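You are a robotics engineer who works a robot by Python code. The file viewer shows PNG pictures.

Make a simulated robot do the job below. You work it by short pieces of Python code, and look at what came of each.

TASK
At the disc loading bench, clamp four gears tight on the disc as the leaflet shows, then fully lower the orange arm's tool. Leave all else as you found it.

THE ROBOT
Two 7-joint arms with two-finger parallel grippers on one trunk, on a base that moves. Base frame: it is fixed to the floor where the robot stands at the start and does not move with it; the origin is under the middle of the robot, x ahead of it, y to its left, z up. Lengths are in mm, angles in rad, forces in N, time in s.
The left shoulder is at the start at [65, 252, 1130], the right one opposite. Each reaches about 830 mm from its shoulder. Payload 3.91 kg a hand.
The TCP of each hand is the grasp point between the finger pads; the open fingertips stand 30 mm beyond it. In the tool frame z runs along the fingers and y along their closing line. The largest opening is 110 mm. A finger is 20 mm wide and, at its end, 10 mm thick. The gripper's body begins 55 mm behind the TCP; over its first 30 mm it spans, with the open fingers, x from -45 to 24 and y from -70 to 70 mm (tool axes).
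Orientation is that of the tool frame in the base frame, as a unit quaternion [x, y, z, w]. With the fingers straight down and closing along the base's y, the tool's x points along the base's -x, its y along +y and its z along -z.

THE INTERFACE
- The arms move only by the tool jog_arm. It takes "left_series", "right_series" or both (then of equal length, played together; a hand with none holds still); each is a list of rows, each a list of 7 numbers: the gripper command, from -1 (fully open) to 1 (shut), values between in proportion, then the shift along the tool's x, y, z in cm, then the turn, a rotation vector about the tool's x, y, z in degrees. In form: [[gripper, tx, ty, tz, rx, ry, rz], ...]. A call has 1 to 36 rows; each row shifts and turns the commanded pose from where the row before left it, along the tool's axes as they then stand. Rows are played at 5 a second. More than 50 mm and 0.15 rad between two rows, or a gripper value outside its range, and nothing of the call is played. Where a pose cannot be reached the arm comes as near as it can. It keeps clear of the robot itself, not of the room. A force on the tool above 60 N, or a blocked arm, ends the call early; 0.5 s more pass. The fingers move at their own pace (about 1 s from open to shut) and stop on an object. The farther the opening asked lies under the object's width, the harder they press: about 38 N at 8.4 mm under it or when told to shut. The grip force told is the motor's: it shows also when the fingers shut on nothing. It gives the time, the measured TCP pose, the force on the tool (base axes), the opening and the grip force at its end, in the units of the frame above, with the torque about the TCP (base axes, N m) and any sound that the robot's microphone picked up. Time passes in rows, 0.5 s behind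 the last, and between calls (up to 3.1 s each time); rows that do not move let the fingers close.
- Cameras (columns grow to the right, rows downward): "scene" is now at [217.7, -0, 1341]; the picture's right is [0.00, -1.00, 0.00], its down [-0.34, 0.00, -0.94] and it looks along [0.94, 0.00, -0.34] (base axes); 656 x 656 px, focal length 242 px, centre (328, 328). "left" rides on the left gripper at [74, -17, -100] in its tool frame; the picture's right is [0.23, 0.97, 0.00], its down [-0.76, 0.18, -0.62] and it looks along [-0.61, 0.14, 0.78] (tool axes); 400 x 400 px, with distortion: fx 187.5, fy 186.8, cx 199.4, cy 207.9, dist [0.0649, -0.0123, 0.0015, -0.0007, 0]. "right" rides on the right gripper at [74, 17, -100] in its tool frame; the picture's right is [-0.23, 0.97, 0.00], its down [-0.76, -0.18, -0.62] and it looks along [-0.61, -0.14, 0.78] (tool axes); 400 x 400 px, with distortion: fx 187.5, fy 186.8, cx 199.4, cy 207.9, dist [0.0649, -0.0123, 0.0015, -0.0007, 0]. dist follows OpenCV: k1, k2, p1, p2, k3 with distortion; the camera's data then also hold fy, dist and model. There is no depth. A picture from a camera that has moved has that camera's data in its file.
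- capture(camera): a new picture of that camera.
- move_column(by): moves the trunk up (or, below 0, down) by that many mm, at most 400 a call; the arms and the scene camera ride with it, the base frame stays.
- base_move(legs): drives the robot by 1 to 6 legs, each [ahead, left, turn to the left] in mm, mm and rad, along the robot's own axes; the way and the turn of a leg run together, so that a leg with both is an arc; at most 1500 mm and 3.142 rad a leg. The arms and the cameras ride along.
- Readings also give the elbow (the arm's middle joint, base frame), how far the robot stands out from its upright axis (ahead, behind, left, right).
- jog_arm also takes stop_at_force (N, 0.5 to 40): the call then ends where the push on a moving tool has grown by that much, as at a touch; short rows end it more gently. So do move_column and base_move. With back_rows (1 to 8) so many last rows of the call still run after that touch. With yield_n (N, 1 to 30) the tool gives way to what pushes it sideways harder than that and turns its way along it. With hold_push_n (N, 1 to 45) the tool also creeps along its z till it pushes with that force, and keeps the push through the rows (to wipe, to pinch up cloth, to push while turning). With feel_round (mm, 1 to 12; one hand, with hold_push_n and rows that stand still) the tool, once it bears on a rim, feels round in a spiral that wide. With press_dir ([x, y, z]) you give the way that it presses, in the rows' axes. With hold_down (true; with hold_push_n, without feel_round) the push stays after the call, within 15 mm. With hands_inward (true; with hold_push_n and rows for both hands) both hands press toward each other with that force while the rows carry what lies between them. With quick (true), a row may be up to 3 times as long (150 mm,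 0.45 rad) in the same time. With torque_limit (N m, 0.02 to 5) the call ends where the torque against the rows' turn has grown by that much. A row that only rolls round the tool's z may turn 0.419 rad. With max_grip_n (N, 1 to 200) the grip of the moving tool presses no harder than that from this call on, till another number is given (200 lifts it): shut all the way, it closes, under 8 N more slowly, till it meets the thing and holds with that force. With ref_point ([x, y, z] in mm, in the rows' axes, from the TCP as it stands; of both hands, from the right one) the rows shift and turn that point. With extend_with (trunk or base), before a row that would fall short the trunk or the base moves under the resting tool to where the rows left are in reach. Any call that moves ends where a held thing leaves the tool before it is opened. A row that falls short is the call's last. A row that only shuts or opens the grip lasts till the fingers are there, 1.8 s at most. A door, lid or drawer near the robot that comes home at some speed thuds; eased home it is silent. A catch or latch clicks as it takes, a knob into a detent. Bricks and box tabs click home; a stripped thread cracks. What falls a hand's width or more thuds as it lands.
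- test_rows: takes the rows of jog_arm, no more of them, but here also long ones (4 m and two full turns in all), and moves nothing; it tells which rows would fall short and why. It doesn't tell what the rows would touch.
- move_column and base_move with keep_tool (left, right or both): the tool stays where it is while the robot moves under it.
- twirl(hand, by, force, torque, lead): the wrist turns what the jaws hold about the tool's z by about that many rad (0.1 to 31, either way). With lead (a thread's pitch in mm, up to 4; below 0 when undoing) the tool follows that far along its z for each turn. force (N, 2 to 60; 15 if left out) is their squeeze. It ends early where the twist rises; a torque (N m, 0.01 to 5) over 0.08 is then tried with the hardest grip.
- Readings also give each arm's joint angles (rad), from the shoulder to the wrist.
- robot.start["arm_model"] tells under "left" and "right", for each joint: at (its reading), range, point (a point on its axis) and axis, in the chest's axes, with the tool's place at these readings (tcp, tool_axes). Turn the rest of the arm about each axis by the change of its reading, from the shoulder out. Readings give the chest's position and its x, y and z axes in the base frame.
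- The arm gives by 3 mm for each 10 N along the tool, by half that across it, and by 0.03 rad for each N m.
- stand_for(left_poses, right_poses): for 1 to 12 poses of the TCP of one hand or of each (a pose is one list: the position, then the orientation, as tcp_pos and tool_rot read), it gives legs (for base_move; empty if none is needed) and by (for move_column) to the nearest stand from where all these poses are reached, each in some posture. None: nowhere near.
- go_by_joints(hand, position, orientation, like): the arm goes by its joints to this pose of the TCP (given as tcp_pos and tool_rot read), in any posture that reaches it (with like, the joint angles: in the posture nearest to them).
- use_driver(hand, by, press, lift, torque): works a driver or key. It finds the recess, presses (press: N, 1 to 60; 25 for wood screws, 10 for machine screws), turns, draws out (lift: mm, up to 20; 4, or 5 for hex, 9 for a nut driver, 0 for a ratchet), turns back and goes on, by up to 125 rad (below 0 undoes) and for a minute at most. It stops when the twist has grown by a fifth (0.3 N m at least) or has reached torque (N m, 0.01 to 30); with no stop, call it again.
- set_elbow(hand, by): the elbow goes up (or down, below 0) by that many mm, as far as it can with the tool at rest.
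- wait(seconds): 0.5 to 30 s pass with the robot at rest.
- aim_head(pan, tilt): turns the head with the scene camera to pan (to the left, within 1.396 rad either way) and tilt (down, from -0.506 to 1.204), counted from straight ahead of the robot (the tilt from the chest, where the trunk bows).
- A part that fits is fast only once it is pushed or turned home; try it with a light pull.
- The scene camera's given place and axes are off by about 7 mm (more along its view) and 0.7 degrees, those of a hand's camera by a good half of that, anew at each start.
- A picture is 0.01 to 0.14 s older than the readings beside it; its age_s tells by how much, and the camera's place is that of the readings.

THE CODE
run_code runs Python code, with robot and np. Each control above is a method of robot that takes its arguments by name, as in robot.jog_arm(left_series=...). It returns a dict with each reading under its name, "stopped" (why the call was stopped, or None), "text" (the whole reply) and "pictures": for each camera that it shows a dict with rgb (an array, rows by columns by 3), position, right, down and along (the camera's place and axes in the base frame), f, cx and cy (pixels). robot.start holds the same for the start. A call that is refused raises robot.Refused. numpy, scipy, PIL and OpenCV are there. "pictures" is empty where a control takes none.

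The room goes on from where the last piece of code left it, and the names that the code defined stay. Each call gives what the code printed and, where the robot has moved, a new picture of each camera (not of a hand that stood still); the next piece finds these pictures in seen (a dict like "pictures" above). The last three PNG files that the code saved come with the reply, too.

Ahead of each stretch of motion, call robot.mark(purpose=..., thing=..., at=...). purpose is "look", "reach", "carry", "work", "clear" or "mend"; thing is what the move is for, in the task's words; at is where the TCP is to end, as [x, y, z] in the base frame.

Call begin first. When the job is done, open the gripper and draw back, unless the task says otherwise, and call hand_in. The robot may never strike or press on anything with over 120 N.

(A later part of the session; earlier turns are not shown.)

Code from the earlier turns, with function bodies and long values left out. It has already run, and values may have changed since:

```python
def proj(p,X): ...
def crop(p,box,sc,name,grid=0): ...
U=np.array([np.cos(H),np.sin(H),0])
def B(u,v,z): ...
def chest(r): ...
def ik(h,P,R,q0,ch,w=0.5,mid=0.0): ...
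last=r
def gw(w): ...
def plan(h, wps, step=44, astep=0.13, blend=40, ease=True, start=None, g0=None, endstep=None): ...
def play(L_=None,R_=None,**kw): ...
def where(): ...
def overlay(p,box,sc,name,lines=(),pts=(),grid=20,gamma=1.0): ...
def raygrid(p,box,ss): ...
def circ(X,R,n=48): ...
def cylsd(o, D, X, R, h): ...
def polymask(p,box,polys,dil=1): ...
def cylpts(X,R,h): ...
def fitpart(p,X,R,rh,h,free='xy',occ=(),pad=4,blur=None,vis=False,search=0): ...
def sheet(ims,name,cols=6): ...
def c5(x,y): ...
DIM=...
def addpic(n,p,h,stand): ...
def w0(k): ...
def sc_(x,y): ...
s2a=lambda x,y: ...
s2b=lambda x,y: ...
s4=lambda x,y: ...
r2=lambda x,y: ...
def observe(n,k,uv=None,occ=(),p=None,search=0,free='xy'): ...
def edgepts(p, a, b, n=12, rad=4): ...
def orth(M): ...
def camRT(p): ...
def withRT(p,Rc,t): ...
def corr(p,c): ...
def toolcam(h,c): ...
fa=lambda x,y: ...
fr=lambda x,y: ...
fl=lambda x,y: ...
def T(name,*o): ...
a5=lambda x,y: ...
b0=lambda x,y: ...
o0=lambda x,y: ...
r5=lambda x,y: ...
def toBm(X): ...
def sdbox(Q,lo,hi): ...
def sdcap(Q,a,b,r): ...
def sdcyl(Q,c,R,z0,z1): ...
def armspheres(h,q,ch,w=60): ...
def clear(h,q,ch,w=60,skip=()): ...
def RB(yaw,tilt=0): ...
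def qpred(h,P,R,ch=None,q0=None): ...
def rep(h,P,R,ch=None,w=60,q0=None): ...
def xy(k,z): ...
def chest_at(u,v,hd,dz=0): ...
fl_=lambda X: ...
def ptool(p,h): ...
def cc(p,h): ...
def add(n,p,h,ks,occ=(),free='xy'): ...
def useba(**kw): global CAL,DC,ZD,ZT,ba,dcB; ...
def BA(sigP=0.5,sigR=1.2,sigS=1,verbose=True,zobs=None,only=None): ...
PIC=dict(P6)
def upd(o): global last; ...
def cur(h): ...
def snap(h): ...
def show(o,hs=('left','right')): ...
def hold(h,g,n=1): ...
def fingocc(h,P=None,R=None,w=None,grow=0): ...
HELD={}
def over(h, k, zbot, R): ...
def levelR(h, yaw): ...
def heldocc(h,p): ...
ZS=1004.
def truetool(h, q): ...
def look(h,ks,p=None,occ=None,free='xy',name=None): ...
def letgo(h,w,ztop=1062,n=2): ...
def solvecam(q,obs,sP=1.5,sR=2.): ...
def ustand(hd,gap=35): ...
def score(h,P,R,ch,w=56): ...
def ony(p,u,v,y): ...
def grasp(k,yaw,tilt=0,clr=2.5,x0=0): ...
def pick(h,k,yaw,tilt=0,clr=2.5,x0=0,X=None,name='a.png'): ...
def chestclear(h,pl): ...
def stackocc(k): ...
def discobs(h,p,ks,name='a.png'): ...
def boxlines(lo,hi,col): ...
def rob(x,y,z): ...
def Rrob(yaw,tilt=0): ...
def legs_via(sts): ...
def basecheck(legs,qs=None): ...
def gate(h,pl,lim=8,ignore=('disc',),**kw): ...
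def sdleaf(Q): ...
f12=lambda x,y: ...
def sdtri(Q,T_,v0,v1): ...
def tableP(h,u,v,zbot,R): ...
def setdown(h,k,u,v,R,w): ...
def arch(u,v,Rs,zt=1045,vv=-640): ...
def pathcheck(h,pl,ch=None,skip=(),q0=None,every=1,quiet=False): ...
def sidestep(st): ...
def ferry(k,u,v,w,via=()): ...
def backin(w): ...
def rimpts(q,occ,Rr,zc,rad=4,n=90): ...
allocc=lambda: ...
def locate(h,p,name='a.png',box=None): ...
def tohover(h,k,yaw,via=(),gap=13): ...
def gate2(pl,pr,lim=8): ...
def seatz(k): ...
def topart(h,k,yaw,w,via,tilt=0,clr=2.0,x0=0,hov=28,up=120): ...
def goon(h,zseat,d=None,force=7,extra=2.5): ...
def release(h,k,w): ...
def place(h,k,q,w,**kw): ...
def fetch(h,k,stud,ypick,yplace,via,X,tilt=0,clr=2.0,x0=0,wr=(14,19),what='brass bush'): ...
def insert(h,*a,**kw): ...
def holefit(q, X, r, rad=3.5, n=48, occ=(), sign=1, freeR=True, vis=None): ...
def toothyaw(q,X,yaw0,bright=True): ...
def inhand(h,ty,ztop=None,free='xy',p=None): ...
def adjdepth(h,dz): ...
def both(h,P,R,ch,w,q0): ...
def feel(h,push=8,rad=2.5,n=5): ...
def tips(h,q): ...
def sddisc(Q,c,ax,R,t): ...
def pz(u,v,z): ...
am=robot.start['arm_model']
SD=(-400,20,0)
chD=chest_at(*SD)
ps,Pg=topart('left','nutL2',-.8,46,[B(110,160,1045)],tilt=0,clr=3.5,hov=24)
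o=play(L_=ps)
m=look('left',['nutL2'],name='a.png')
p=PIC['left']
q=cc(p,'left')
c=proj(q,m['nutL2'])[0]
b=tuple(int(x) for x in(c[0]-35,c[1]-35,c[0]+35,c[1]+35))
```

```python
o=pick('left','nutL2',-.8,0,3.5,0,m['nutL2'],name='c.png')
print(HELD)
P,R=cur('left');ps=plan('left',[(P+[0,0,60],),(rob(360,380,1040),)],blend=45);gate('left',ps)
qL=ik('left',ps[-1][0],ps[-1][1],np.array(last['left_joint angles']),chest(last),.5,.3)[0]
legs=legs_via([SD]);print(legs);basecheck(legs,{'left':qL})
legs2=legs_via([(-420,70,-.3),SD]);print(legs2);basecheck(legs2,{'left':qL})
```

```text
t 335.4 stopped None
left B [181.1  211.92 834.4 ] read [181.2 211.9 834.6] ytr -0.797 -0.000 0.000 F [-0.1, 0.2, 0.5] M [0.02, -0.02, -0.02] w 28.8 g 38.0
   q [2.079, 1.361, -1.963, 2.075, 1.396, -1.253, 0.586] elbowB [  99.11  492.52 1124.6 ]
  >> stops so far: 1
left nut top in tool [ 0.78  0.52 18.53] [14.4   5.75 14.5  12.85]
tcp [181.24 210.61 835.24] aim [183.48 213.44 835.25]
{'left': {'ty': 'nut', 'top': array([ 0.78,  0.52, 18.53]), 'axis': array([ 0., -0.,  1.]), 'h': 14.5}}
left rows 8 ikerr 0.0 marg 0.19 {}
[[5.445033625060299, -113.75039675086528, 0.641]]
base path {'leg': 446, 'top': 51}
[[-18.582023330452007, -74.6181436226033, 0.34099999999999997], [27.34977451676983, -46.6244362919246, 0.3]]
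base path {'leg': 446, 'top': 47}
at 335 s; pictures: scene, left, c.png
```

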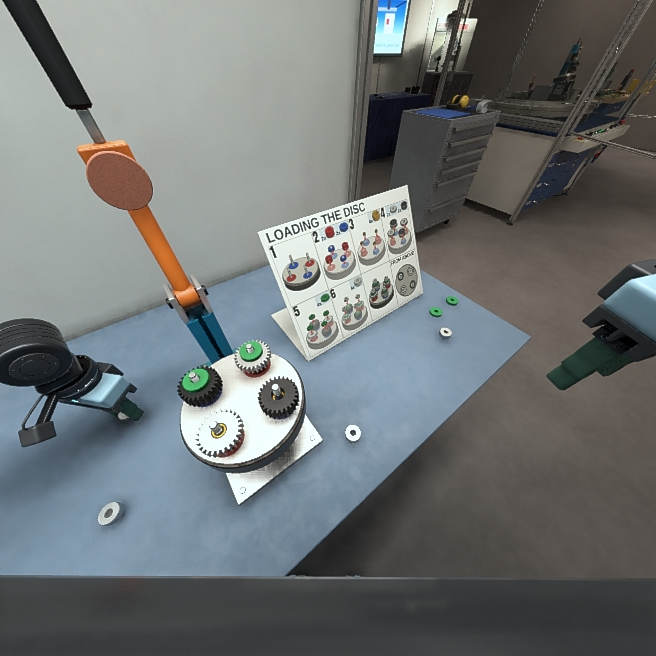

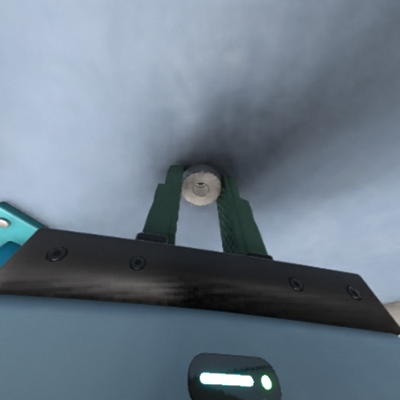

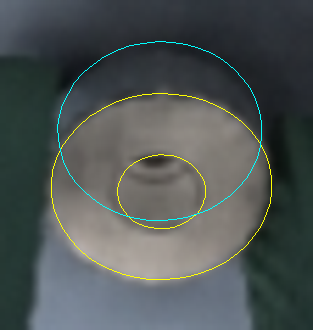

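```python
robot.mark(purpose='carry',thing='knurled nut, lifted to wait for its step',at=fl_(ps[-1][0]))
o=play(L_=ps);show(o,['left'])
legs=legs_via([SD]);w=basecheck(legs);assert min(w.values())>20
robot.mark(purpose='reach',thing='green washer',at=fl_(grasp('g3',0,0,1.5)[0]))
o=upd(robot.base_move(legs=legs));show(o);print(where() if 'where' in globals() else '')
```

```text
t 337.4 stopped None
left B [ 147.13  216.65 1039.2 ] read [ 147.13  216.65 1039.2 ] ytr -0.797 -0.000 0.000 F [0.2, 0.3, -0.6] M [-0.04, -0.01, 0.0] w 28.8 g 38.0
   q [2.47, 1.431, -1.682, 2.211, 1.803, -1.778, 0.649] elbowB [  79.91  509.99 1157.3 ]
  >> stops so far: 1
base path {'leg': 446, 'top': 51}
t 339.7 stopped None
left B [ -37.91  400.97 1037.6 ] read [ -37.91  400.97 1037.6 ] ytr -0.158 0.002 0.000 F [0.2, 1.2, -1.1] M [0.0, -0.01, 0.03] w 28.8 g 38.1
   q [2.47, 1.431, -1.682, 2.213, 1.801, -1.778, 0.649] elbowB [-267.21  598.15 1158.5 ]
right B [ -59.97 -268.96 1078.7 ] read [ -59.97 -268.96 1078.7 ] ytr 0.279 0.004 -0.001 F [0.0, -0.1, 0.4] M [-0.01, -0.03, 0.03] w 52.5 g 0.0
   q [2.363, 1.187, -1.414, 2.295, 1.963, -1.819, 0.883] elbowB [-201.33 -528.45 1181.3 ]
  >> stops so far: 1
[-404.63   23.53   -0.01]
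at 340 s; pictures: scene, right, left
```

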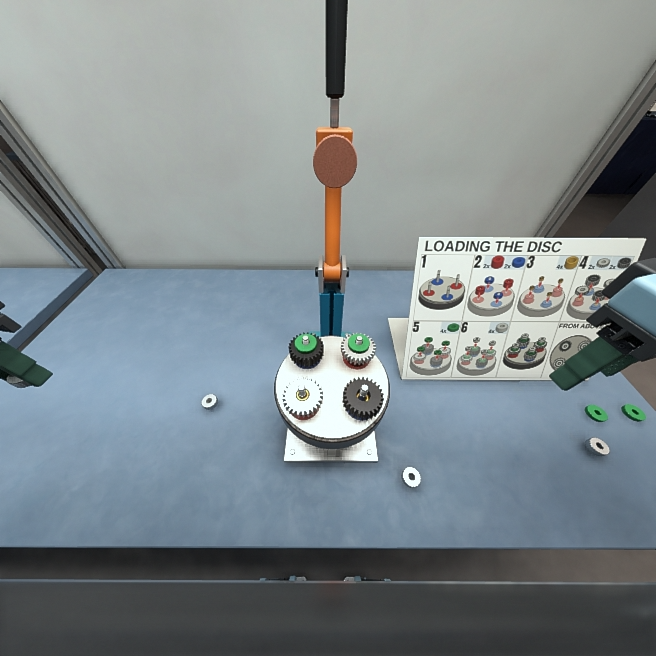

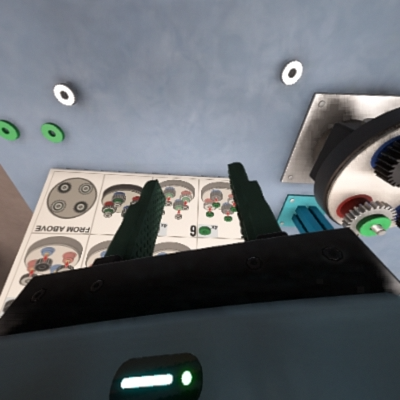

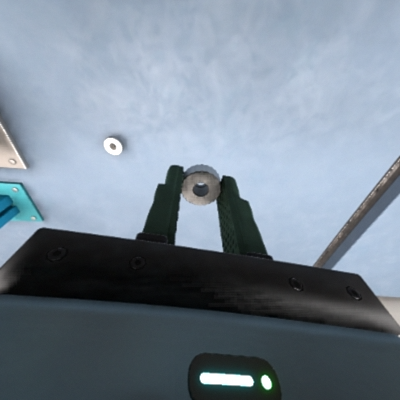

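```python
P,R=cur('right');Pg,Rg=grasp('g3',.2,0,1.5,0)
ps=plan('right',[(Pg+[0,0,130]-30*U,Rg,gw(50)),(Pg+[0,0,26],)],blend=60)
gate('right',ps);assert chestclear('right',ps)>15
robot.mark(purpose='reach',thing='green washer',at=fl_(Pg))
o=play(R_=ps);show(o,['right'])
m=look('right',['g3'],name='a.png')
```

```text
right rows 12 ikerr 0.0 marg 0.18 {'leaf': (62, 'fing', (-4, -534, 859))}
chest clearance 100
t 342.5 stopped None
right B [  -3.67 -536.17  858.4 ] read [  -3.67 -536.17  858.4 ] ytr 0.202 0.000 0.002 F [-0.5, 0.7, -0.6] M [-0.01, 0.01, -0.04] w 50.4 g 0.0
   q [1.854, 1.531, -1.613, 1.716, 1.531, -1.339, -0.017] elbowB [-304.17 -561.15 1119.8 ]
  >> stops so far: 1
right g3 B [  -6.12 -533.62  808.81] moved [-1.22  0.38  0.  ] [17.3   5.7   6.5  10.07]
at 342 s; pictures: scene, right, a.png
```

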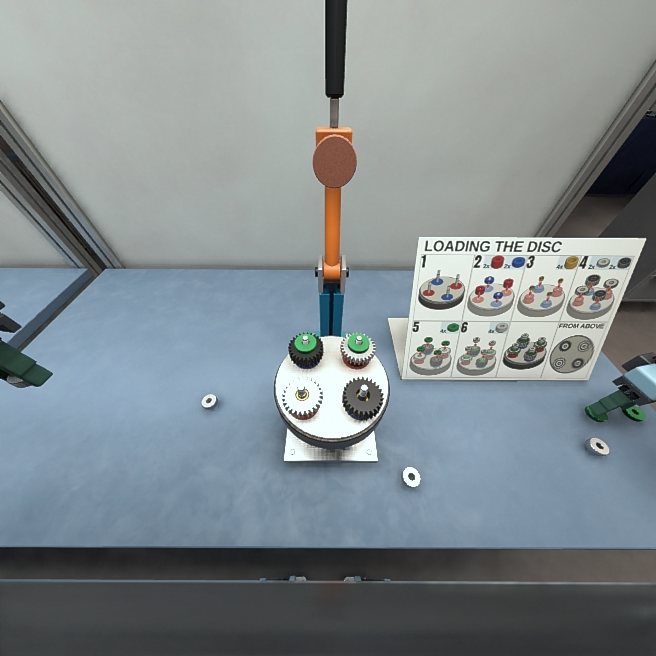

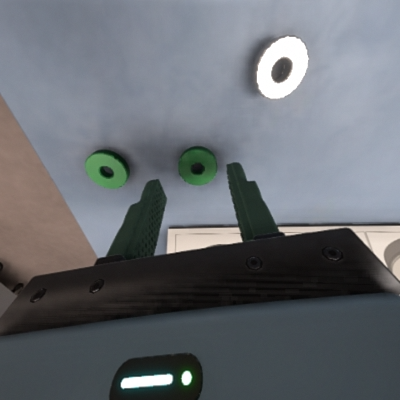

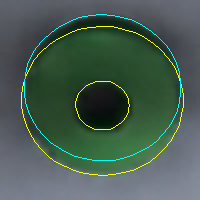

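```python
def fetchw(h,k,stud,ypick,yplace,via,X,clr=1.5,wr=(30,36),what='green washer',zs=985):
    o=pick(h,k,ypick,0,clr,0,X,name='c.png')
    assert wr[0]<last[h+'_width']<wr[1] and not o['stopped']
    ps,Rl=tohover(h,stud,yplace,via);gate(h,ps);assert chestclear(h,ps)>15
    robot.mark(purpose='carry',thing=what+' to its stud',at=fl_(over(h,stud,zs,Rl)))
    o=play(**{('L_' if h=='left' else 'R_'):ps});show(o,[h])
    return hovercheck(h,stud)
def hovercheck(h,stud):
    p=snap(h);q=locate(h,p);tips(h,q)
    Pt,Rt=truetool(h,q);hd=HELD[h];X=Pt+Rt.apply(hd['top']);c=proj(q,X)[0];b=tuple(int(x) for x in(c[0]-35,c[1]-35,c[0]+35,c[1]+35));D=DIM[hd['ty']]
    overlay(q,b,10,'b.png',[(circ(X,D[0]),'cyan'),(circ(X,D[1]),'cyan'),(circ(X-[0,0,D[2]],D[0]),'yellow'),(circ(xy(stud,ZS),4.1),'lime')],grid=0,gamma=.8);return q
q=fetchw('right','g3','pRF',.2,.8,[B(-55,-200,1070)],m['g3'])
```

```text
t 344.8 stopped None
right B [  -4.94 -533.25  834.  ] read [  -5.04 -533.23  834.  ] ytr 0.202 0.000 0.002 F [-0.2, 0.4, 0.3] M [0.01, 0.0, 0.0] w 32.2 g 38.2
   q [1.805, 1.513, -1.637, 1.709, 1.515, -1.269, -0.003] elbowB [-297.94 -560.07 1118.5 ]
  >> stops so far: 1
right green top in tool [ 0.97 -0.04 25.12] [17.3  5.7  6.5  9.9]
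tcp [  -6.07 -533.75  833.92] aim [  -6.12 -533.62  833.25]
right rows 19 ikerr 0.0 marg 0.20 {'leaf': (62, 'fing', (-6, -533, 853)), 'disc': (13, 'fing', (-48, 51, 1048))}
chest clearance 52
t 349.0 stopped None
right B [ -46.76   53.99 1047.  ] read [ -46.76   53.99 1047.  ] ytr 0.797 -0.000 -0.004 F [0.6, 0.4, 0.5] M [-0.02, 0.01, -0.01] w 32.1 g 38.1
   q [2.269, 0.143, -1.44, 1.888, 1.824, -1.658, 0.967] elbowB [ -15.93 -247.9  1203.5 ]
  >> stops so far: 1
rim 33 corr [ 0.29  0.06 -0.17  0.59  0.23  0.15] med res 0.08 world [-0.21  0.21  0.17]
circle [  32.54  -31.72 1004.  ] r 3.82 n 32 med 0.06
   tip pRB off [ 0.87 -0.43  0.  ]
circle [ -49.75  -31.34 1004.  ] r 4.14 n 32 med 0.04
   tip pBF off [ 0.18 -0.58  0.  ]
at 349 s; pictures: scene, right, c.png, a.png, b.png
```

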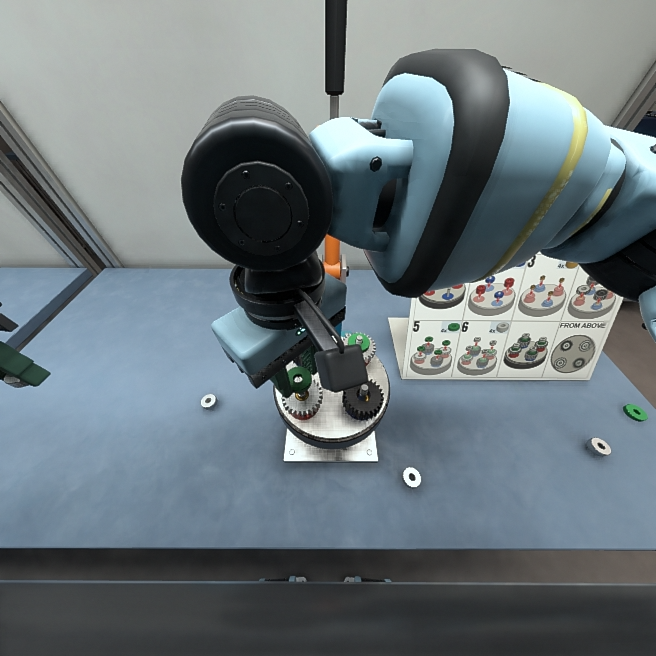

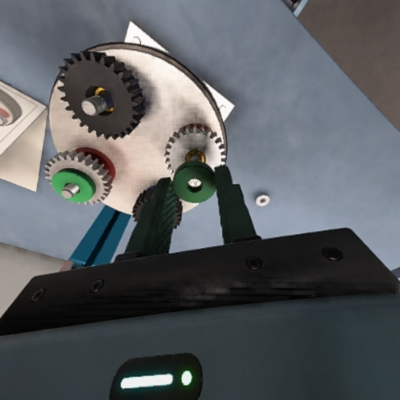

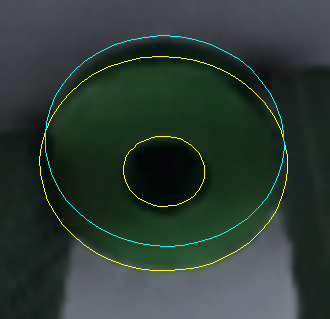

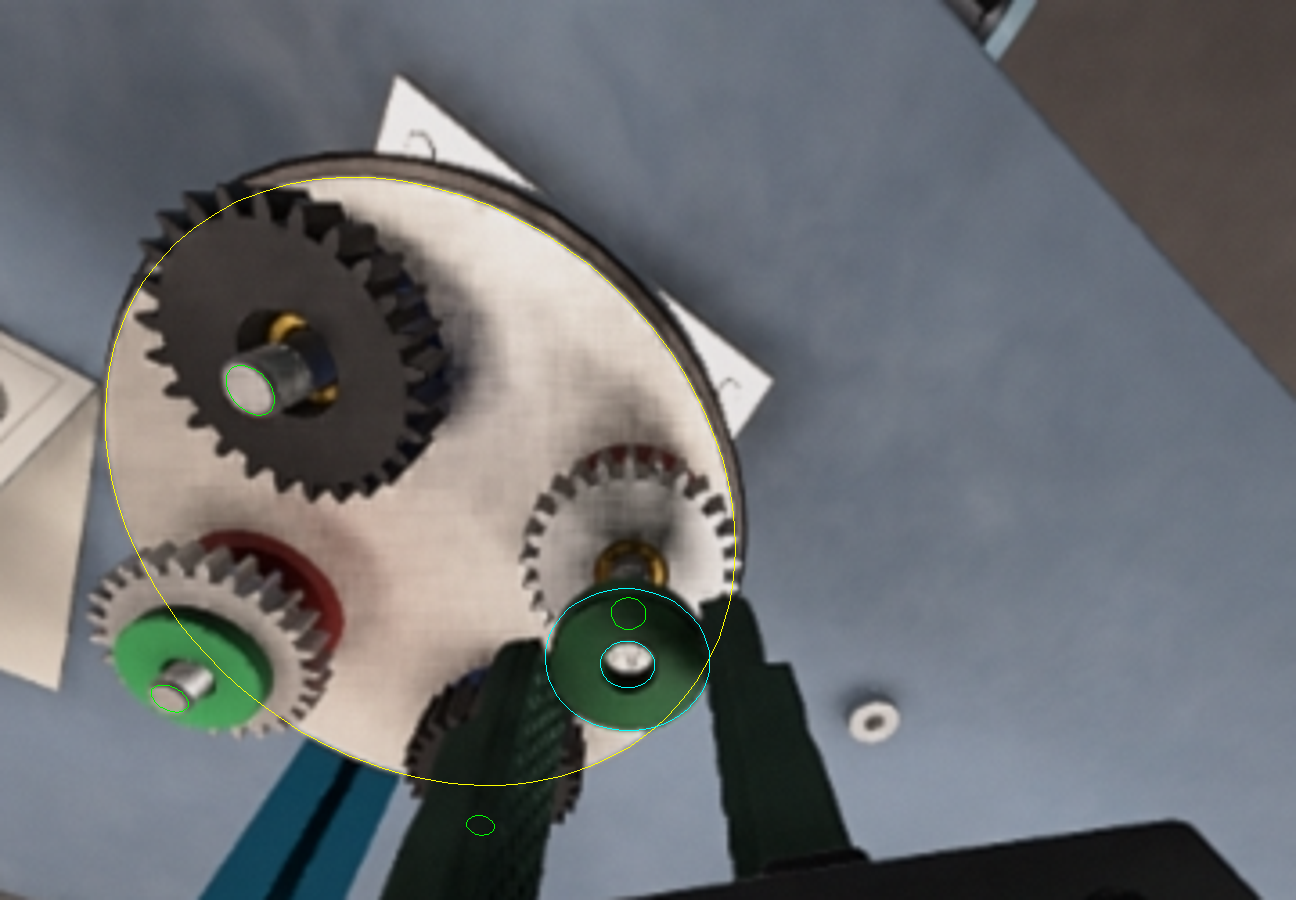

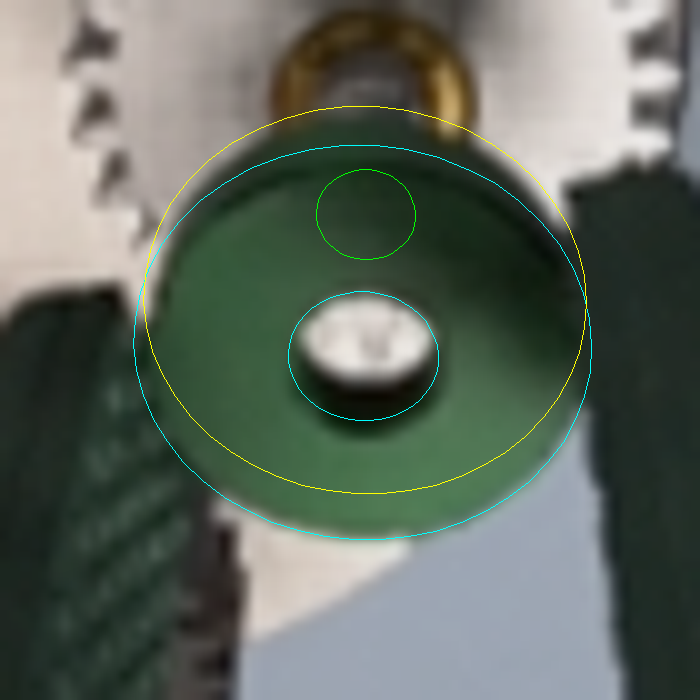

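```python
HELD['right']['top'][0]=.4
o,zb=insert('right','pRF',984,q)
p=snap('right');crop(p,(160,125,240,215),10,'a.png')
```

```text
shift [-2.11 -1.9  -8.19] turn [1.86 8.98 0.  ]
t 351.3 stopped stopped in row 7 (right hand): the force on the tool changed by as much as was asked; the commanded pose now lies on the row's line, as far along as the tool got
right B [ -50.03   51.05 1017.  ] read [ -50.03   51.05 1017.  ] ytr 0.797 -0.005 0.003 F [-0.2, 0.2, 0.4] M [0.03, -0.02, 0.04] w 32.1 g 37.9
   q [2.229, 0.154, -1.489, 1.927, 1.778, -1.614, 0.981] elbowB [ -15.17 -252.27 1190.9 ]
  >> stops so far: 1
  >> stopped in row 7 (right hand): the force on the tool changed by as much as was asked; the commanded pose now lies on the row's line, as far along as the tool got
bottom at [-50.4   50.64 985.39] seat 984
at 351 s; pictures: scene, right, a.png
```

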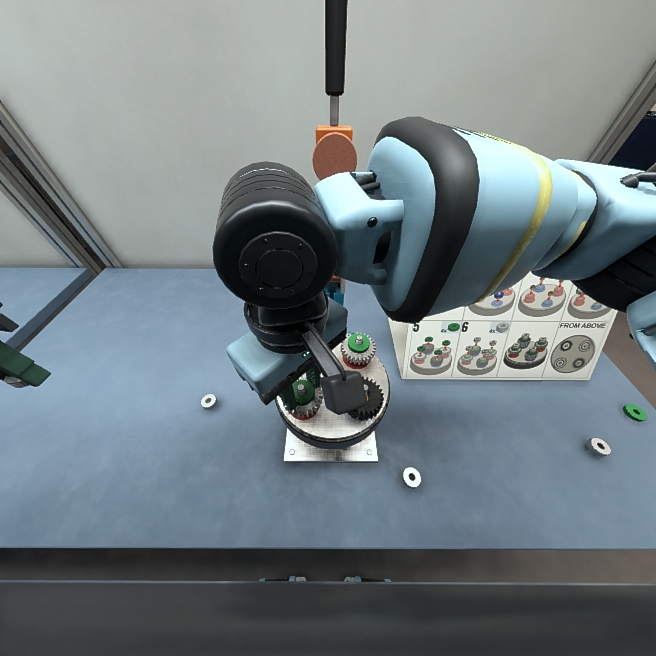

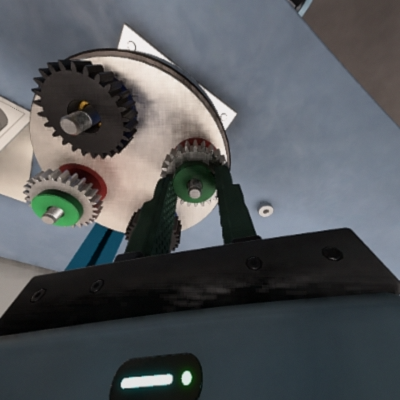

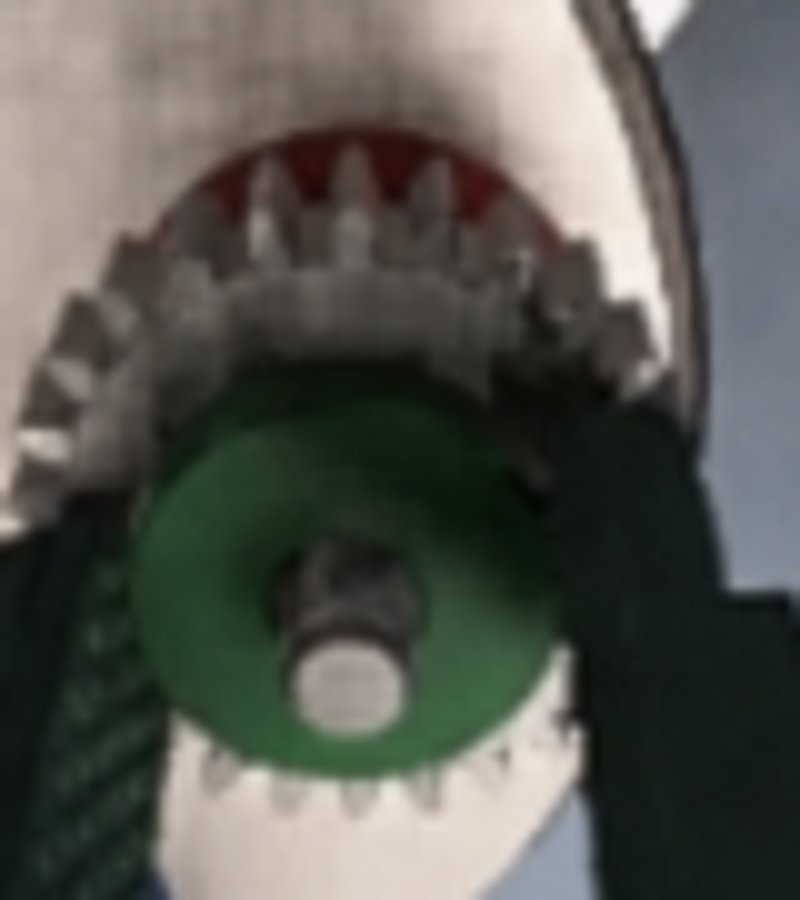

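```python
q=locate('right',p,name='c.png');c=proj(q,xy('pRB',985))[0];b=tuple(int(x) for x in(c[0]-42,c[1]-42,c[0]+42,c[1]+42))
overlay(q,b,12,'b.png',[(circ(xy('pRB',984),27.3),'red'),(circ(xy('pRB',984),17.0),'yellow'),(circ(xy('pRB',990.5),17.0),'cyan'),(circ(xy('pRB',ZS),4.1),'lime')],grid=0,gamma=.8)
release('right','pRF',46)
ps,Pg=topart('right','g4',.1,50,[B(-55,-200,1070)],clr=1.5,hov=26)
gate('right',ps);assert chestclear('right',ps)>15
robot.mark(purpose='reach',thing='green washer',at=fl_(Pg))
o=play(R_=ps);show(o,['right'])
m=look('right',['g4'],name='a.png')
```

```text
rim 38 corr [-1.75  0.36  0.58  1.49  1.29  1.03] med res 0.10 world [ 1.48 -1.12 -0.25]
right rows 22 ikerr 0.0 marg 0.21 {'disc': (3, 'fing', (-50, 51, 1038))}
chest clearance 29
t 356.7 stopped None
right B [  -3.97 -615.11  856.9 ] read [  -3.97 -615.11  856.9 ] ytr 0.099 -0.001 0.004 F [0.2, -0.6, 0.1] M [0.01, 0.02, -0.04] w 50.2 g 0.1
   q [1.805, 1.524, -1.555, 1.457, 1.59, -1.34, -0.173] elbowB [-299.8 -561.  1115.5]
  >> stops so far: 1
right g4 B [  -3.71 -614.05  808.81] moved [ 0.01 -2.03  0.  ] [17.3   5.7   6.5  11.63]
at 357 s; pictures: scene, right, c.png, b.png, a.png
```

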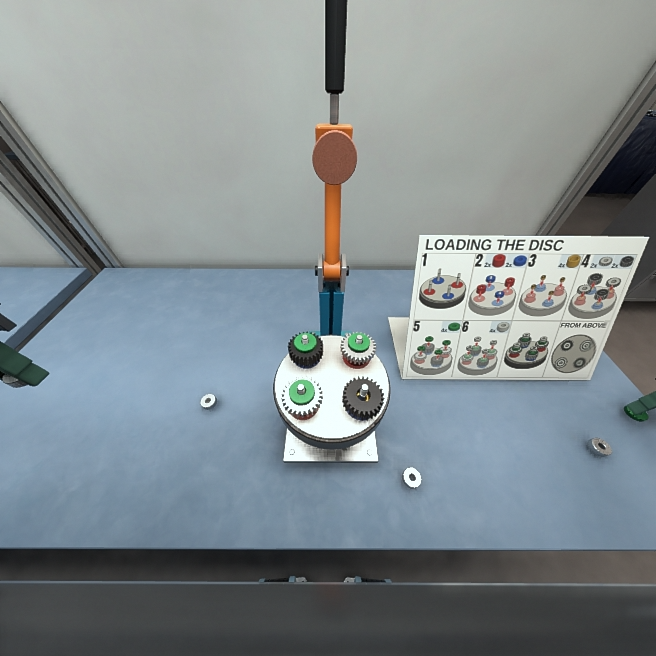

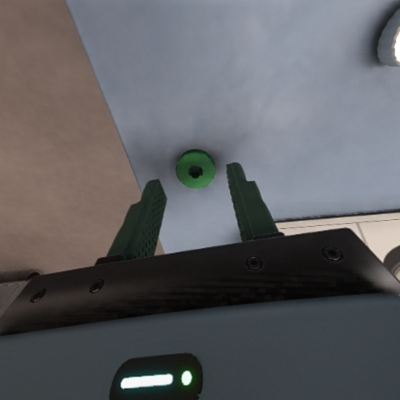

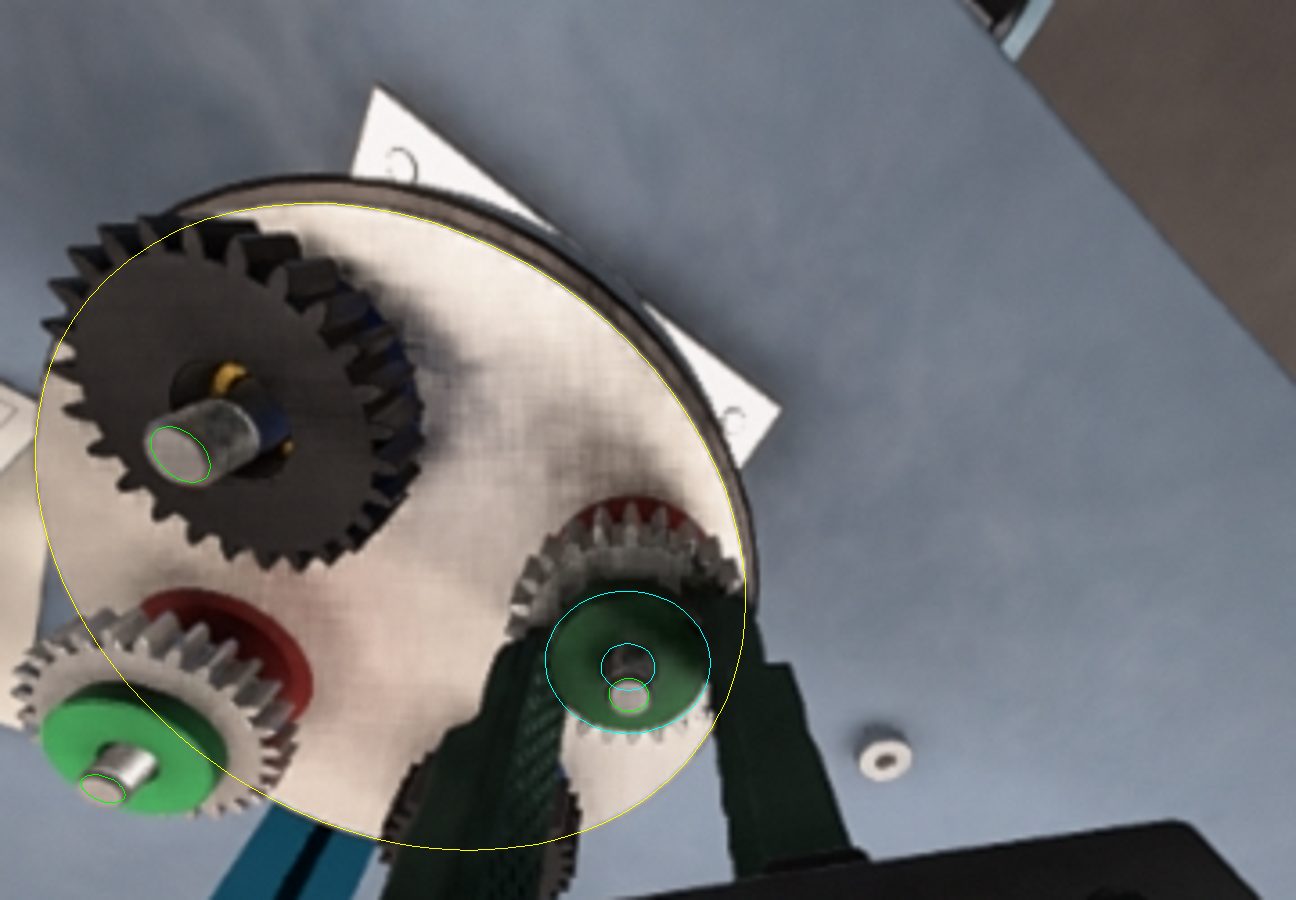

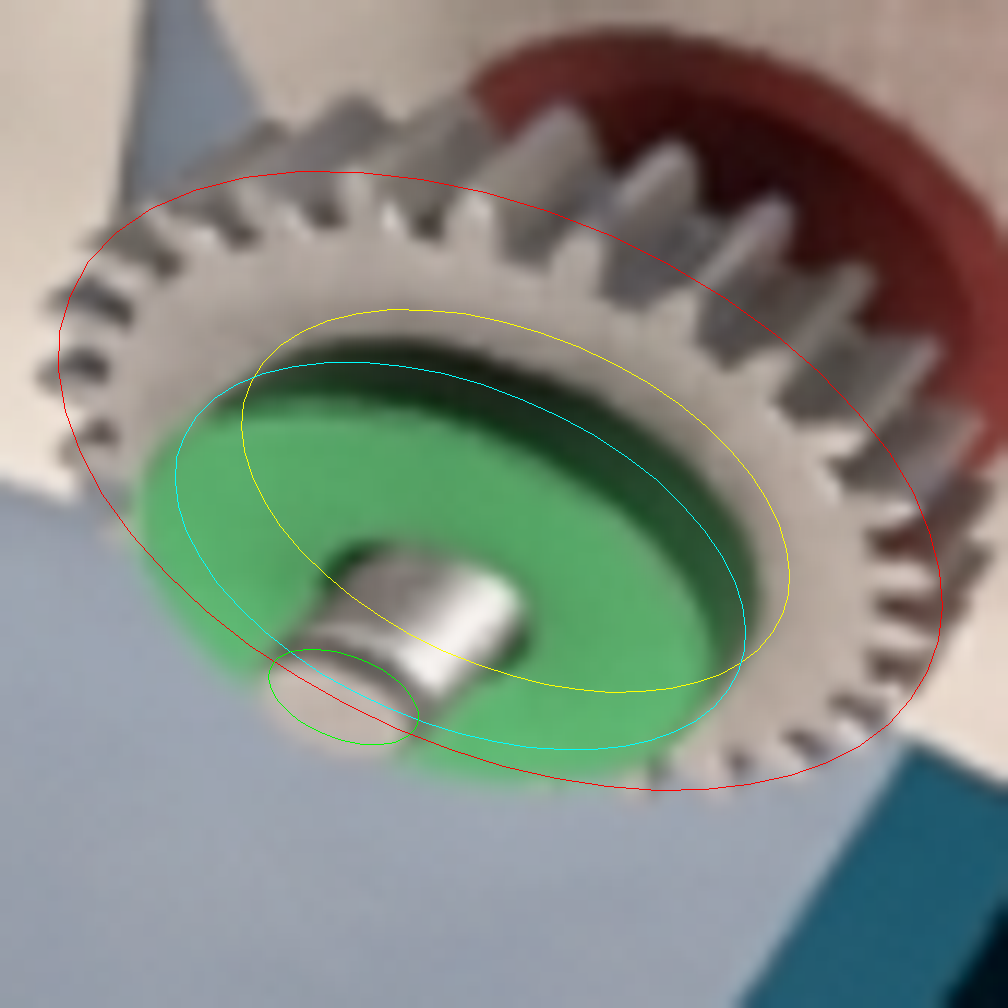

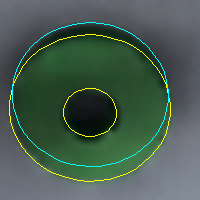

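```python
pRFseat=p
ims=[snap('scene') for i in range(4)]
rgb=np.mean([i['rgb'].astype(float) for i in ims],0).astype(np.uint8)
crop(rgb,(280,322,385,425),12,'a.png',grid=10)
```

```text
at 357 s; pictures: a.png
```

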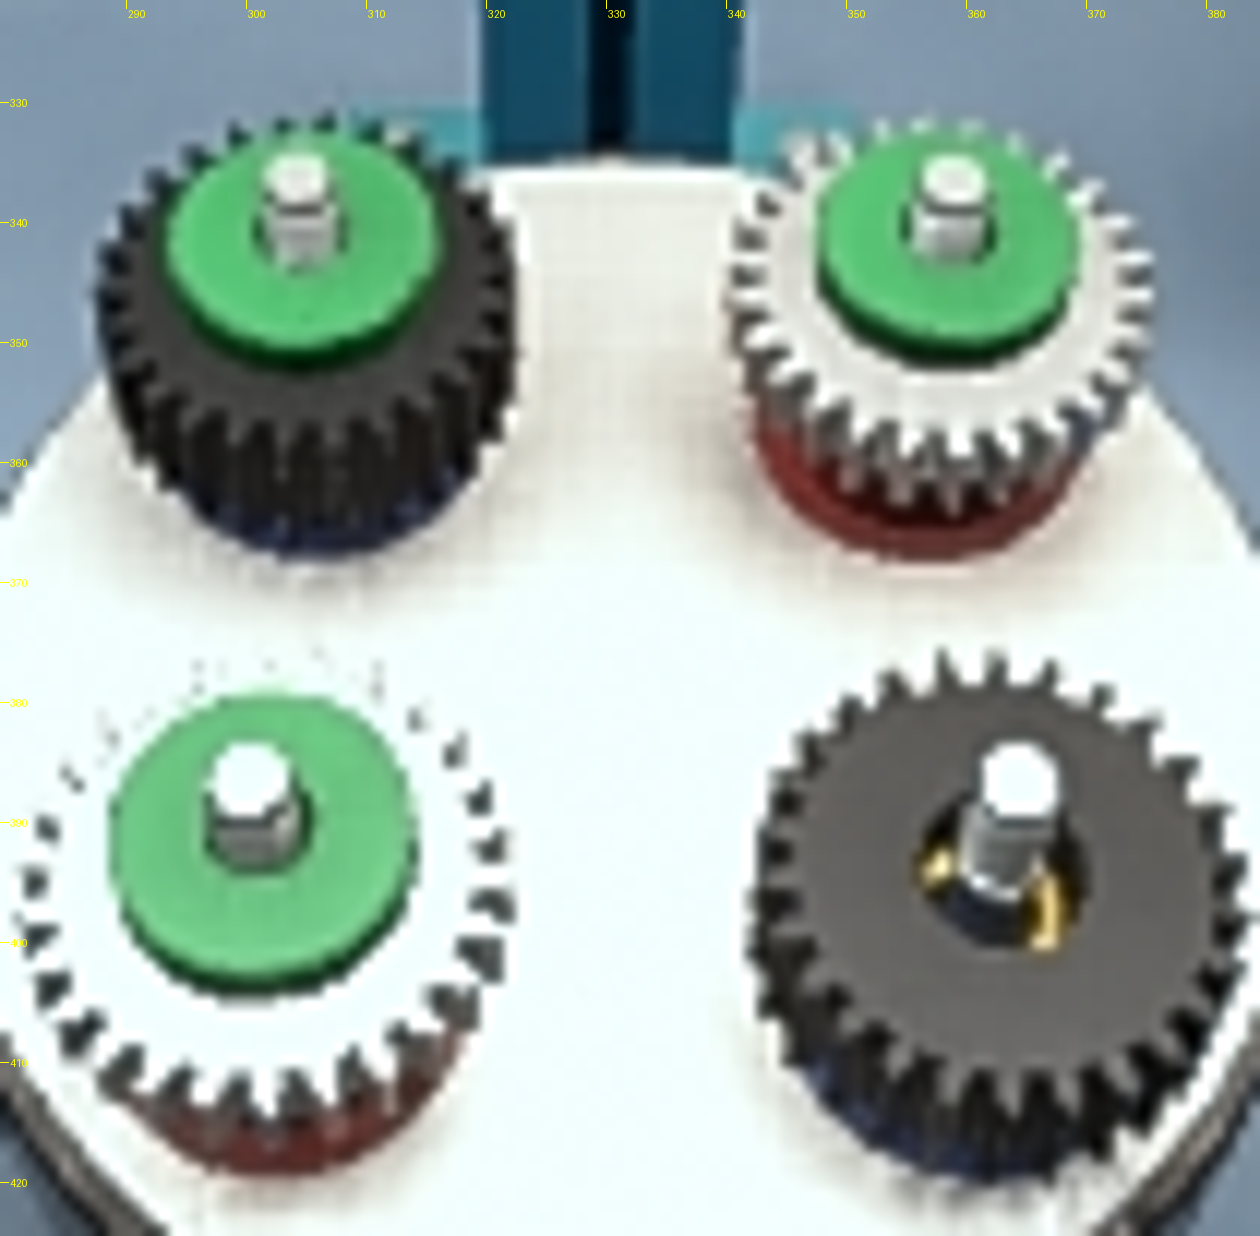

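```python
q=fetchw('right','g4','pBF',.1,1.35,[B(-55,-230,1070)],m['g4'])
pBFhov=PIC['right'];qBFhov=q
```

```text
t 359.0 stopped None
right B [  -3.29 -610.66  830.1 ] read [  -3.29 -610.66  830.1 ] ytr 0.097 -0.003 0.004 F [-0.2, -0.1, 0.1] M [-0.02, 0.02, 0.04] w 32.6 g 38.4
   q [1.756, 1.503, -1.576, 1.44, 1.595, -1.271, -0.173] elbowB [-292.85 -560.53 1111.7 ]
  >> stops so far: 1
right green top in tool [ 1.41 -0.16 21.52] [17.3   5.7   6.5  10.02]
tcp [  -4.24 -612.02  830.32] aim [  -3.71 -614.05  833.25]
right rows 19 ikerr 0.0 marg 0.15 {'leaf': (67, 'fing', (-4, -612, 849)), 'disc': (9, 'fing', (-49, -29, 1045))}
chest clearance 63
t 363.2 stopped None
right B [ -51.67  -26.68 1041.9 ] read [ -51.67  -26.68 1041.9 ] ytr 1.351 -0.006 -0.003 F [-1.0, 0.4, -0.4] M [-0.01, 0.01, 0.02] w 32.6 g 37.6
   q [2.199, 0.377, -1.37, 2.1, 1.82, -1.724, 0.4] elbowB [ -24.47 -324.49 1177.6 ]
  >> stops so far: 1
rim 32 corr [-0.87  0.06  0.6  -0.14 -0.36 -0.17] med res 0.09 world [ 0.96 -0.01 -0.44]
circle [  32.78  -30.45 1004.  ] r 4.16 n 32 med 0.30
   tip pRB off [1.11 0.84 0.  ]
at 363 s; pictures: scene, right, c.png, a.png, b.png
```

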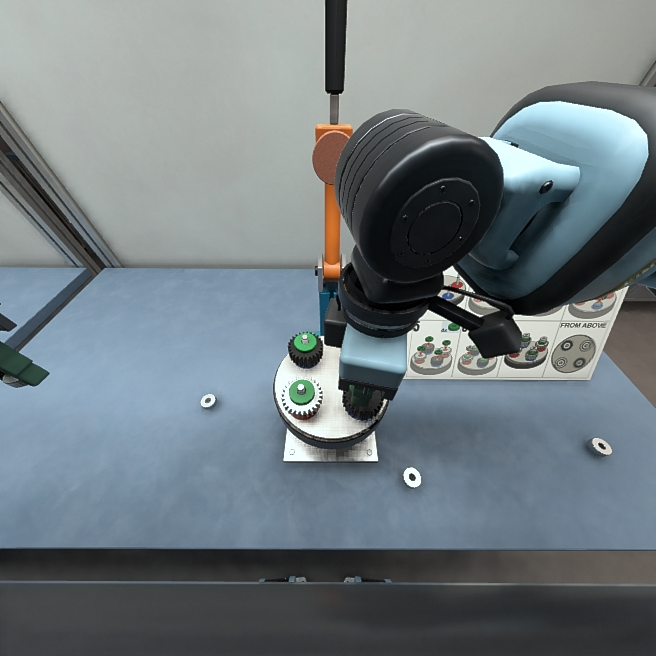

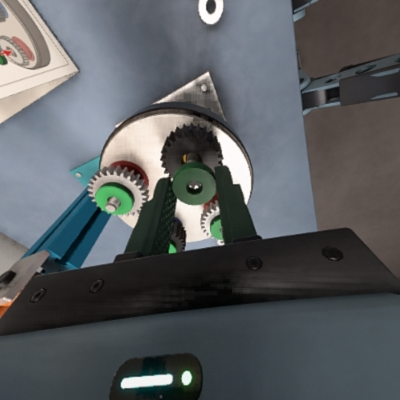

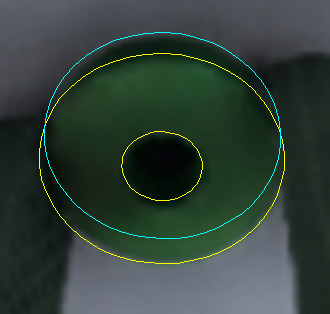

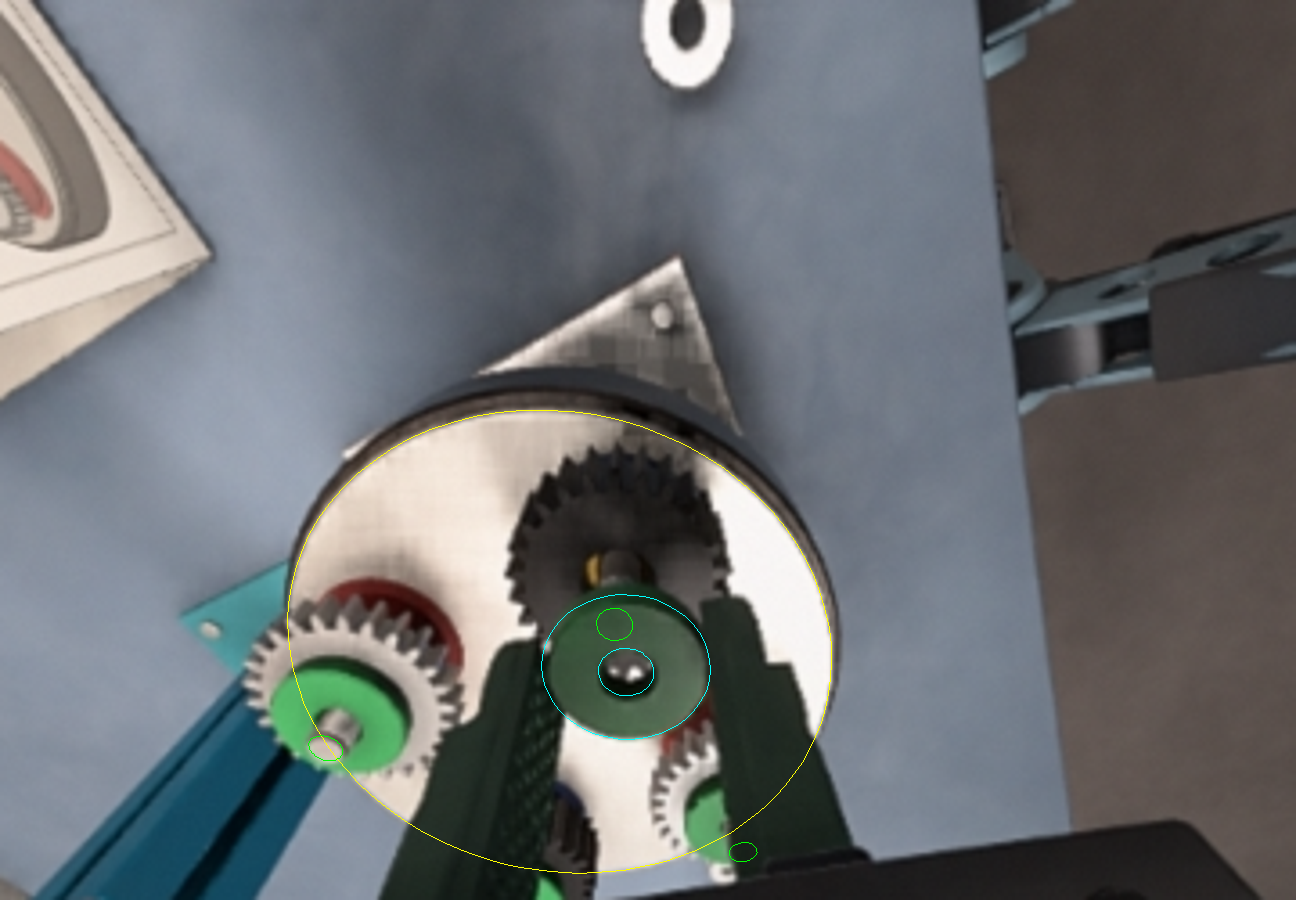

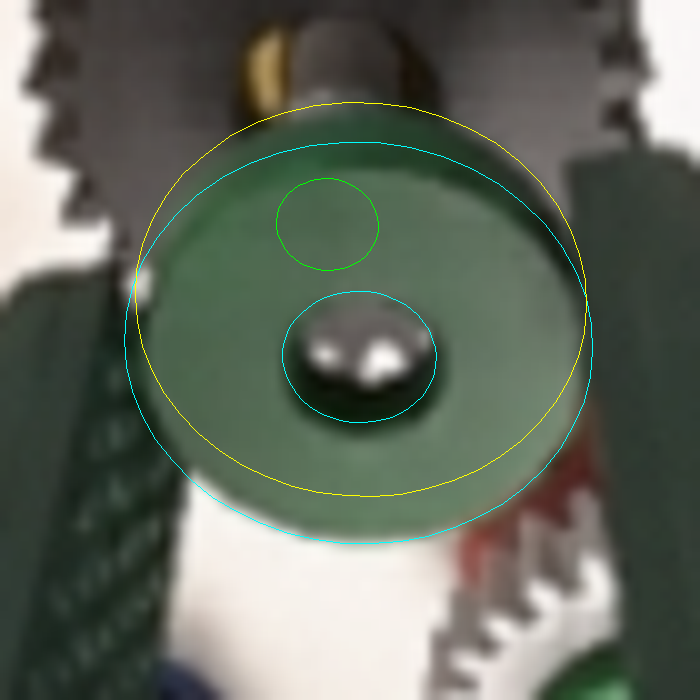

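```python
HELD['right']['top'][0]=.6
o,zb=insert('right','pBF',984,q,dxy=(.2,.2))
p=snap('right');pBFseat=p;crop(p,(160,125,240,215),10,'a.png')
q=locate('right',p,name='c.png');qBFseat=q;c=proj(q,xy('pRB',985))[0];b=tuple(int(x) for x in(c[0]-42,c[1]-42,c[0]+42,c[1]+42))
overlay(q,b,12,'b.png',[(circ(xy('pRB',984),27.3),'red'),(circ(xy('pRB',984),17.0),'yellow'),(circ(xy('pRB',990.5),17.0),'cyan'),(circ(xy('pRB',ZS),4.1),'lime')],grid=0,gamma=.8)
```

```text
shift [ 1.88 -4.02 -6.33] turn [ 4.96  5.15 -0.  ]
t 365.2 stopped stopped in row 7 (right hand): the force on the tool changed by as much as was asked; the commanded pose now lies on the row's line, as far along as the tool got
right B [ -50.32  -31.84 1016.3 ] read [ -50.32  -31.84 1016.3 ] ytr 1.351 0.004 0.013 F [-2.5, 2.6, -1.2] M [0.06, 0.07, 0.0] w 32.6 g 37.7
   q [2.162, 0.407, -1.41, 2.126, 1.773, -1.682, 0.382] elbowB [ -27.99 -335.08 1161.7 ]
  >> stops so far: 1
  >> stopped in row 7 (right hand): the force on the tool changed by as much as was asked; the commanded pose now lies on the row's line, as far along as the tool got
bottom at [-50.65 -32.26 988.28] seat 984
rim 34 corr [-0.95 -0.44 -0.42  0.07 -0.18  0.01] med res 0.10 world [ 0.6  -0.96  0.04]
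at 365 s; pictures: scene, right, a.png, c.png, b.png
```

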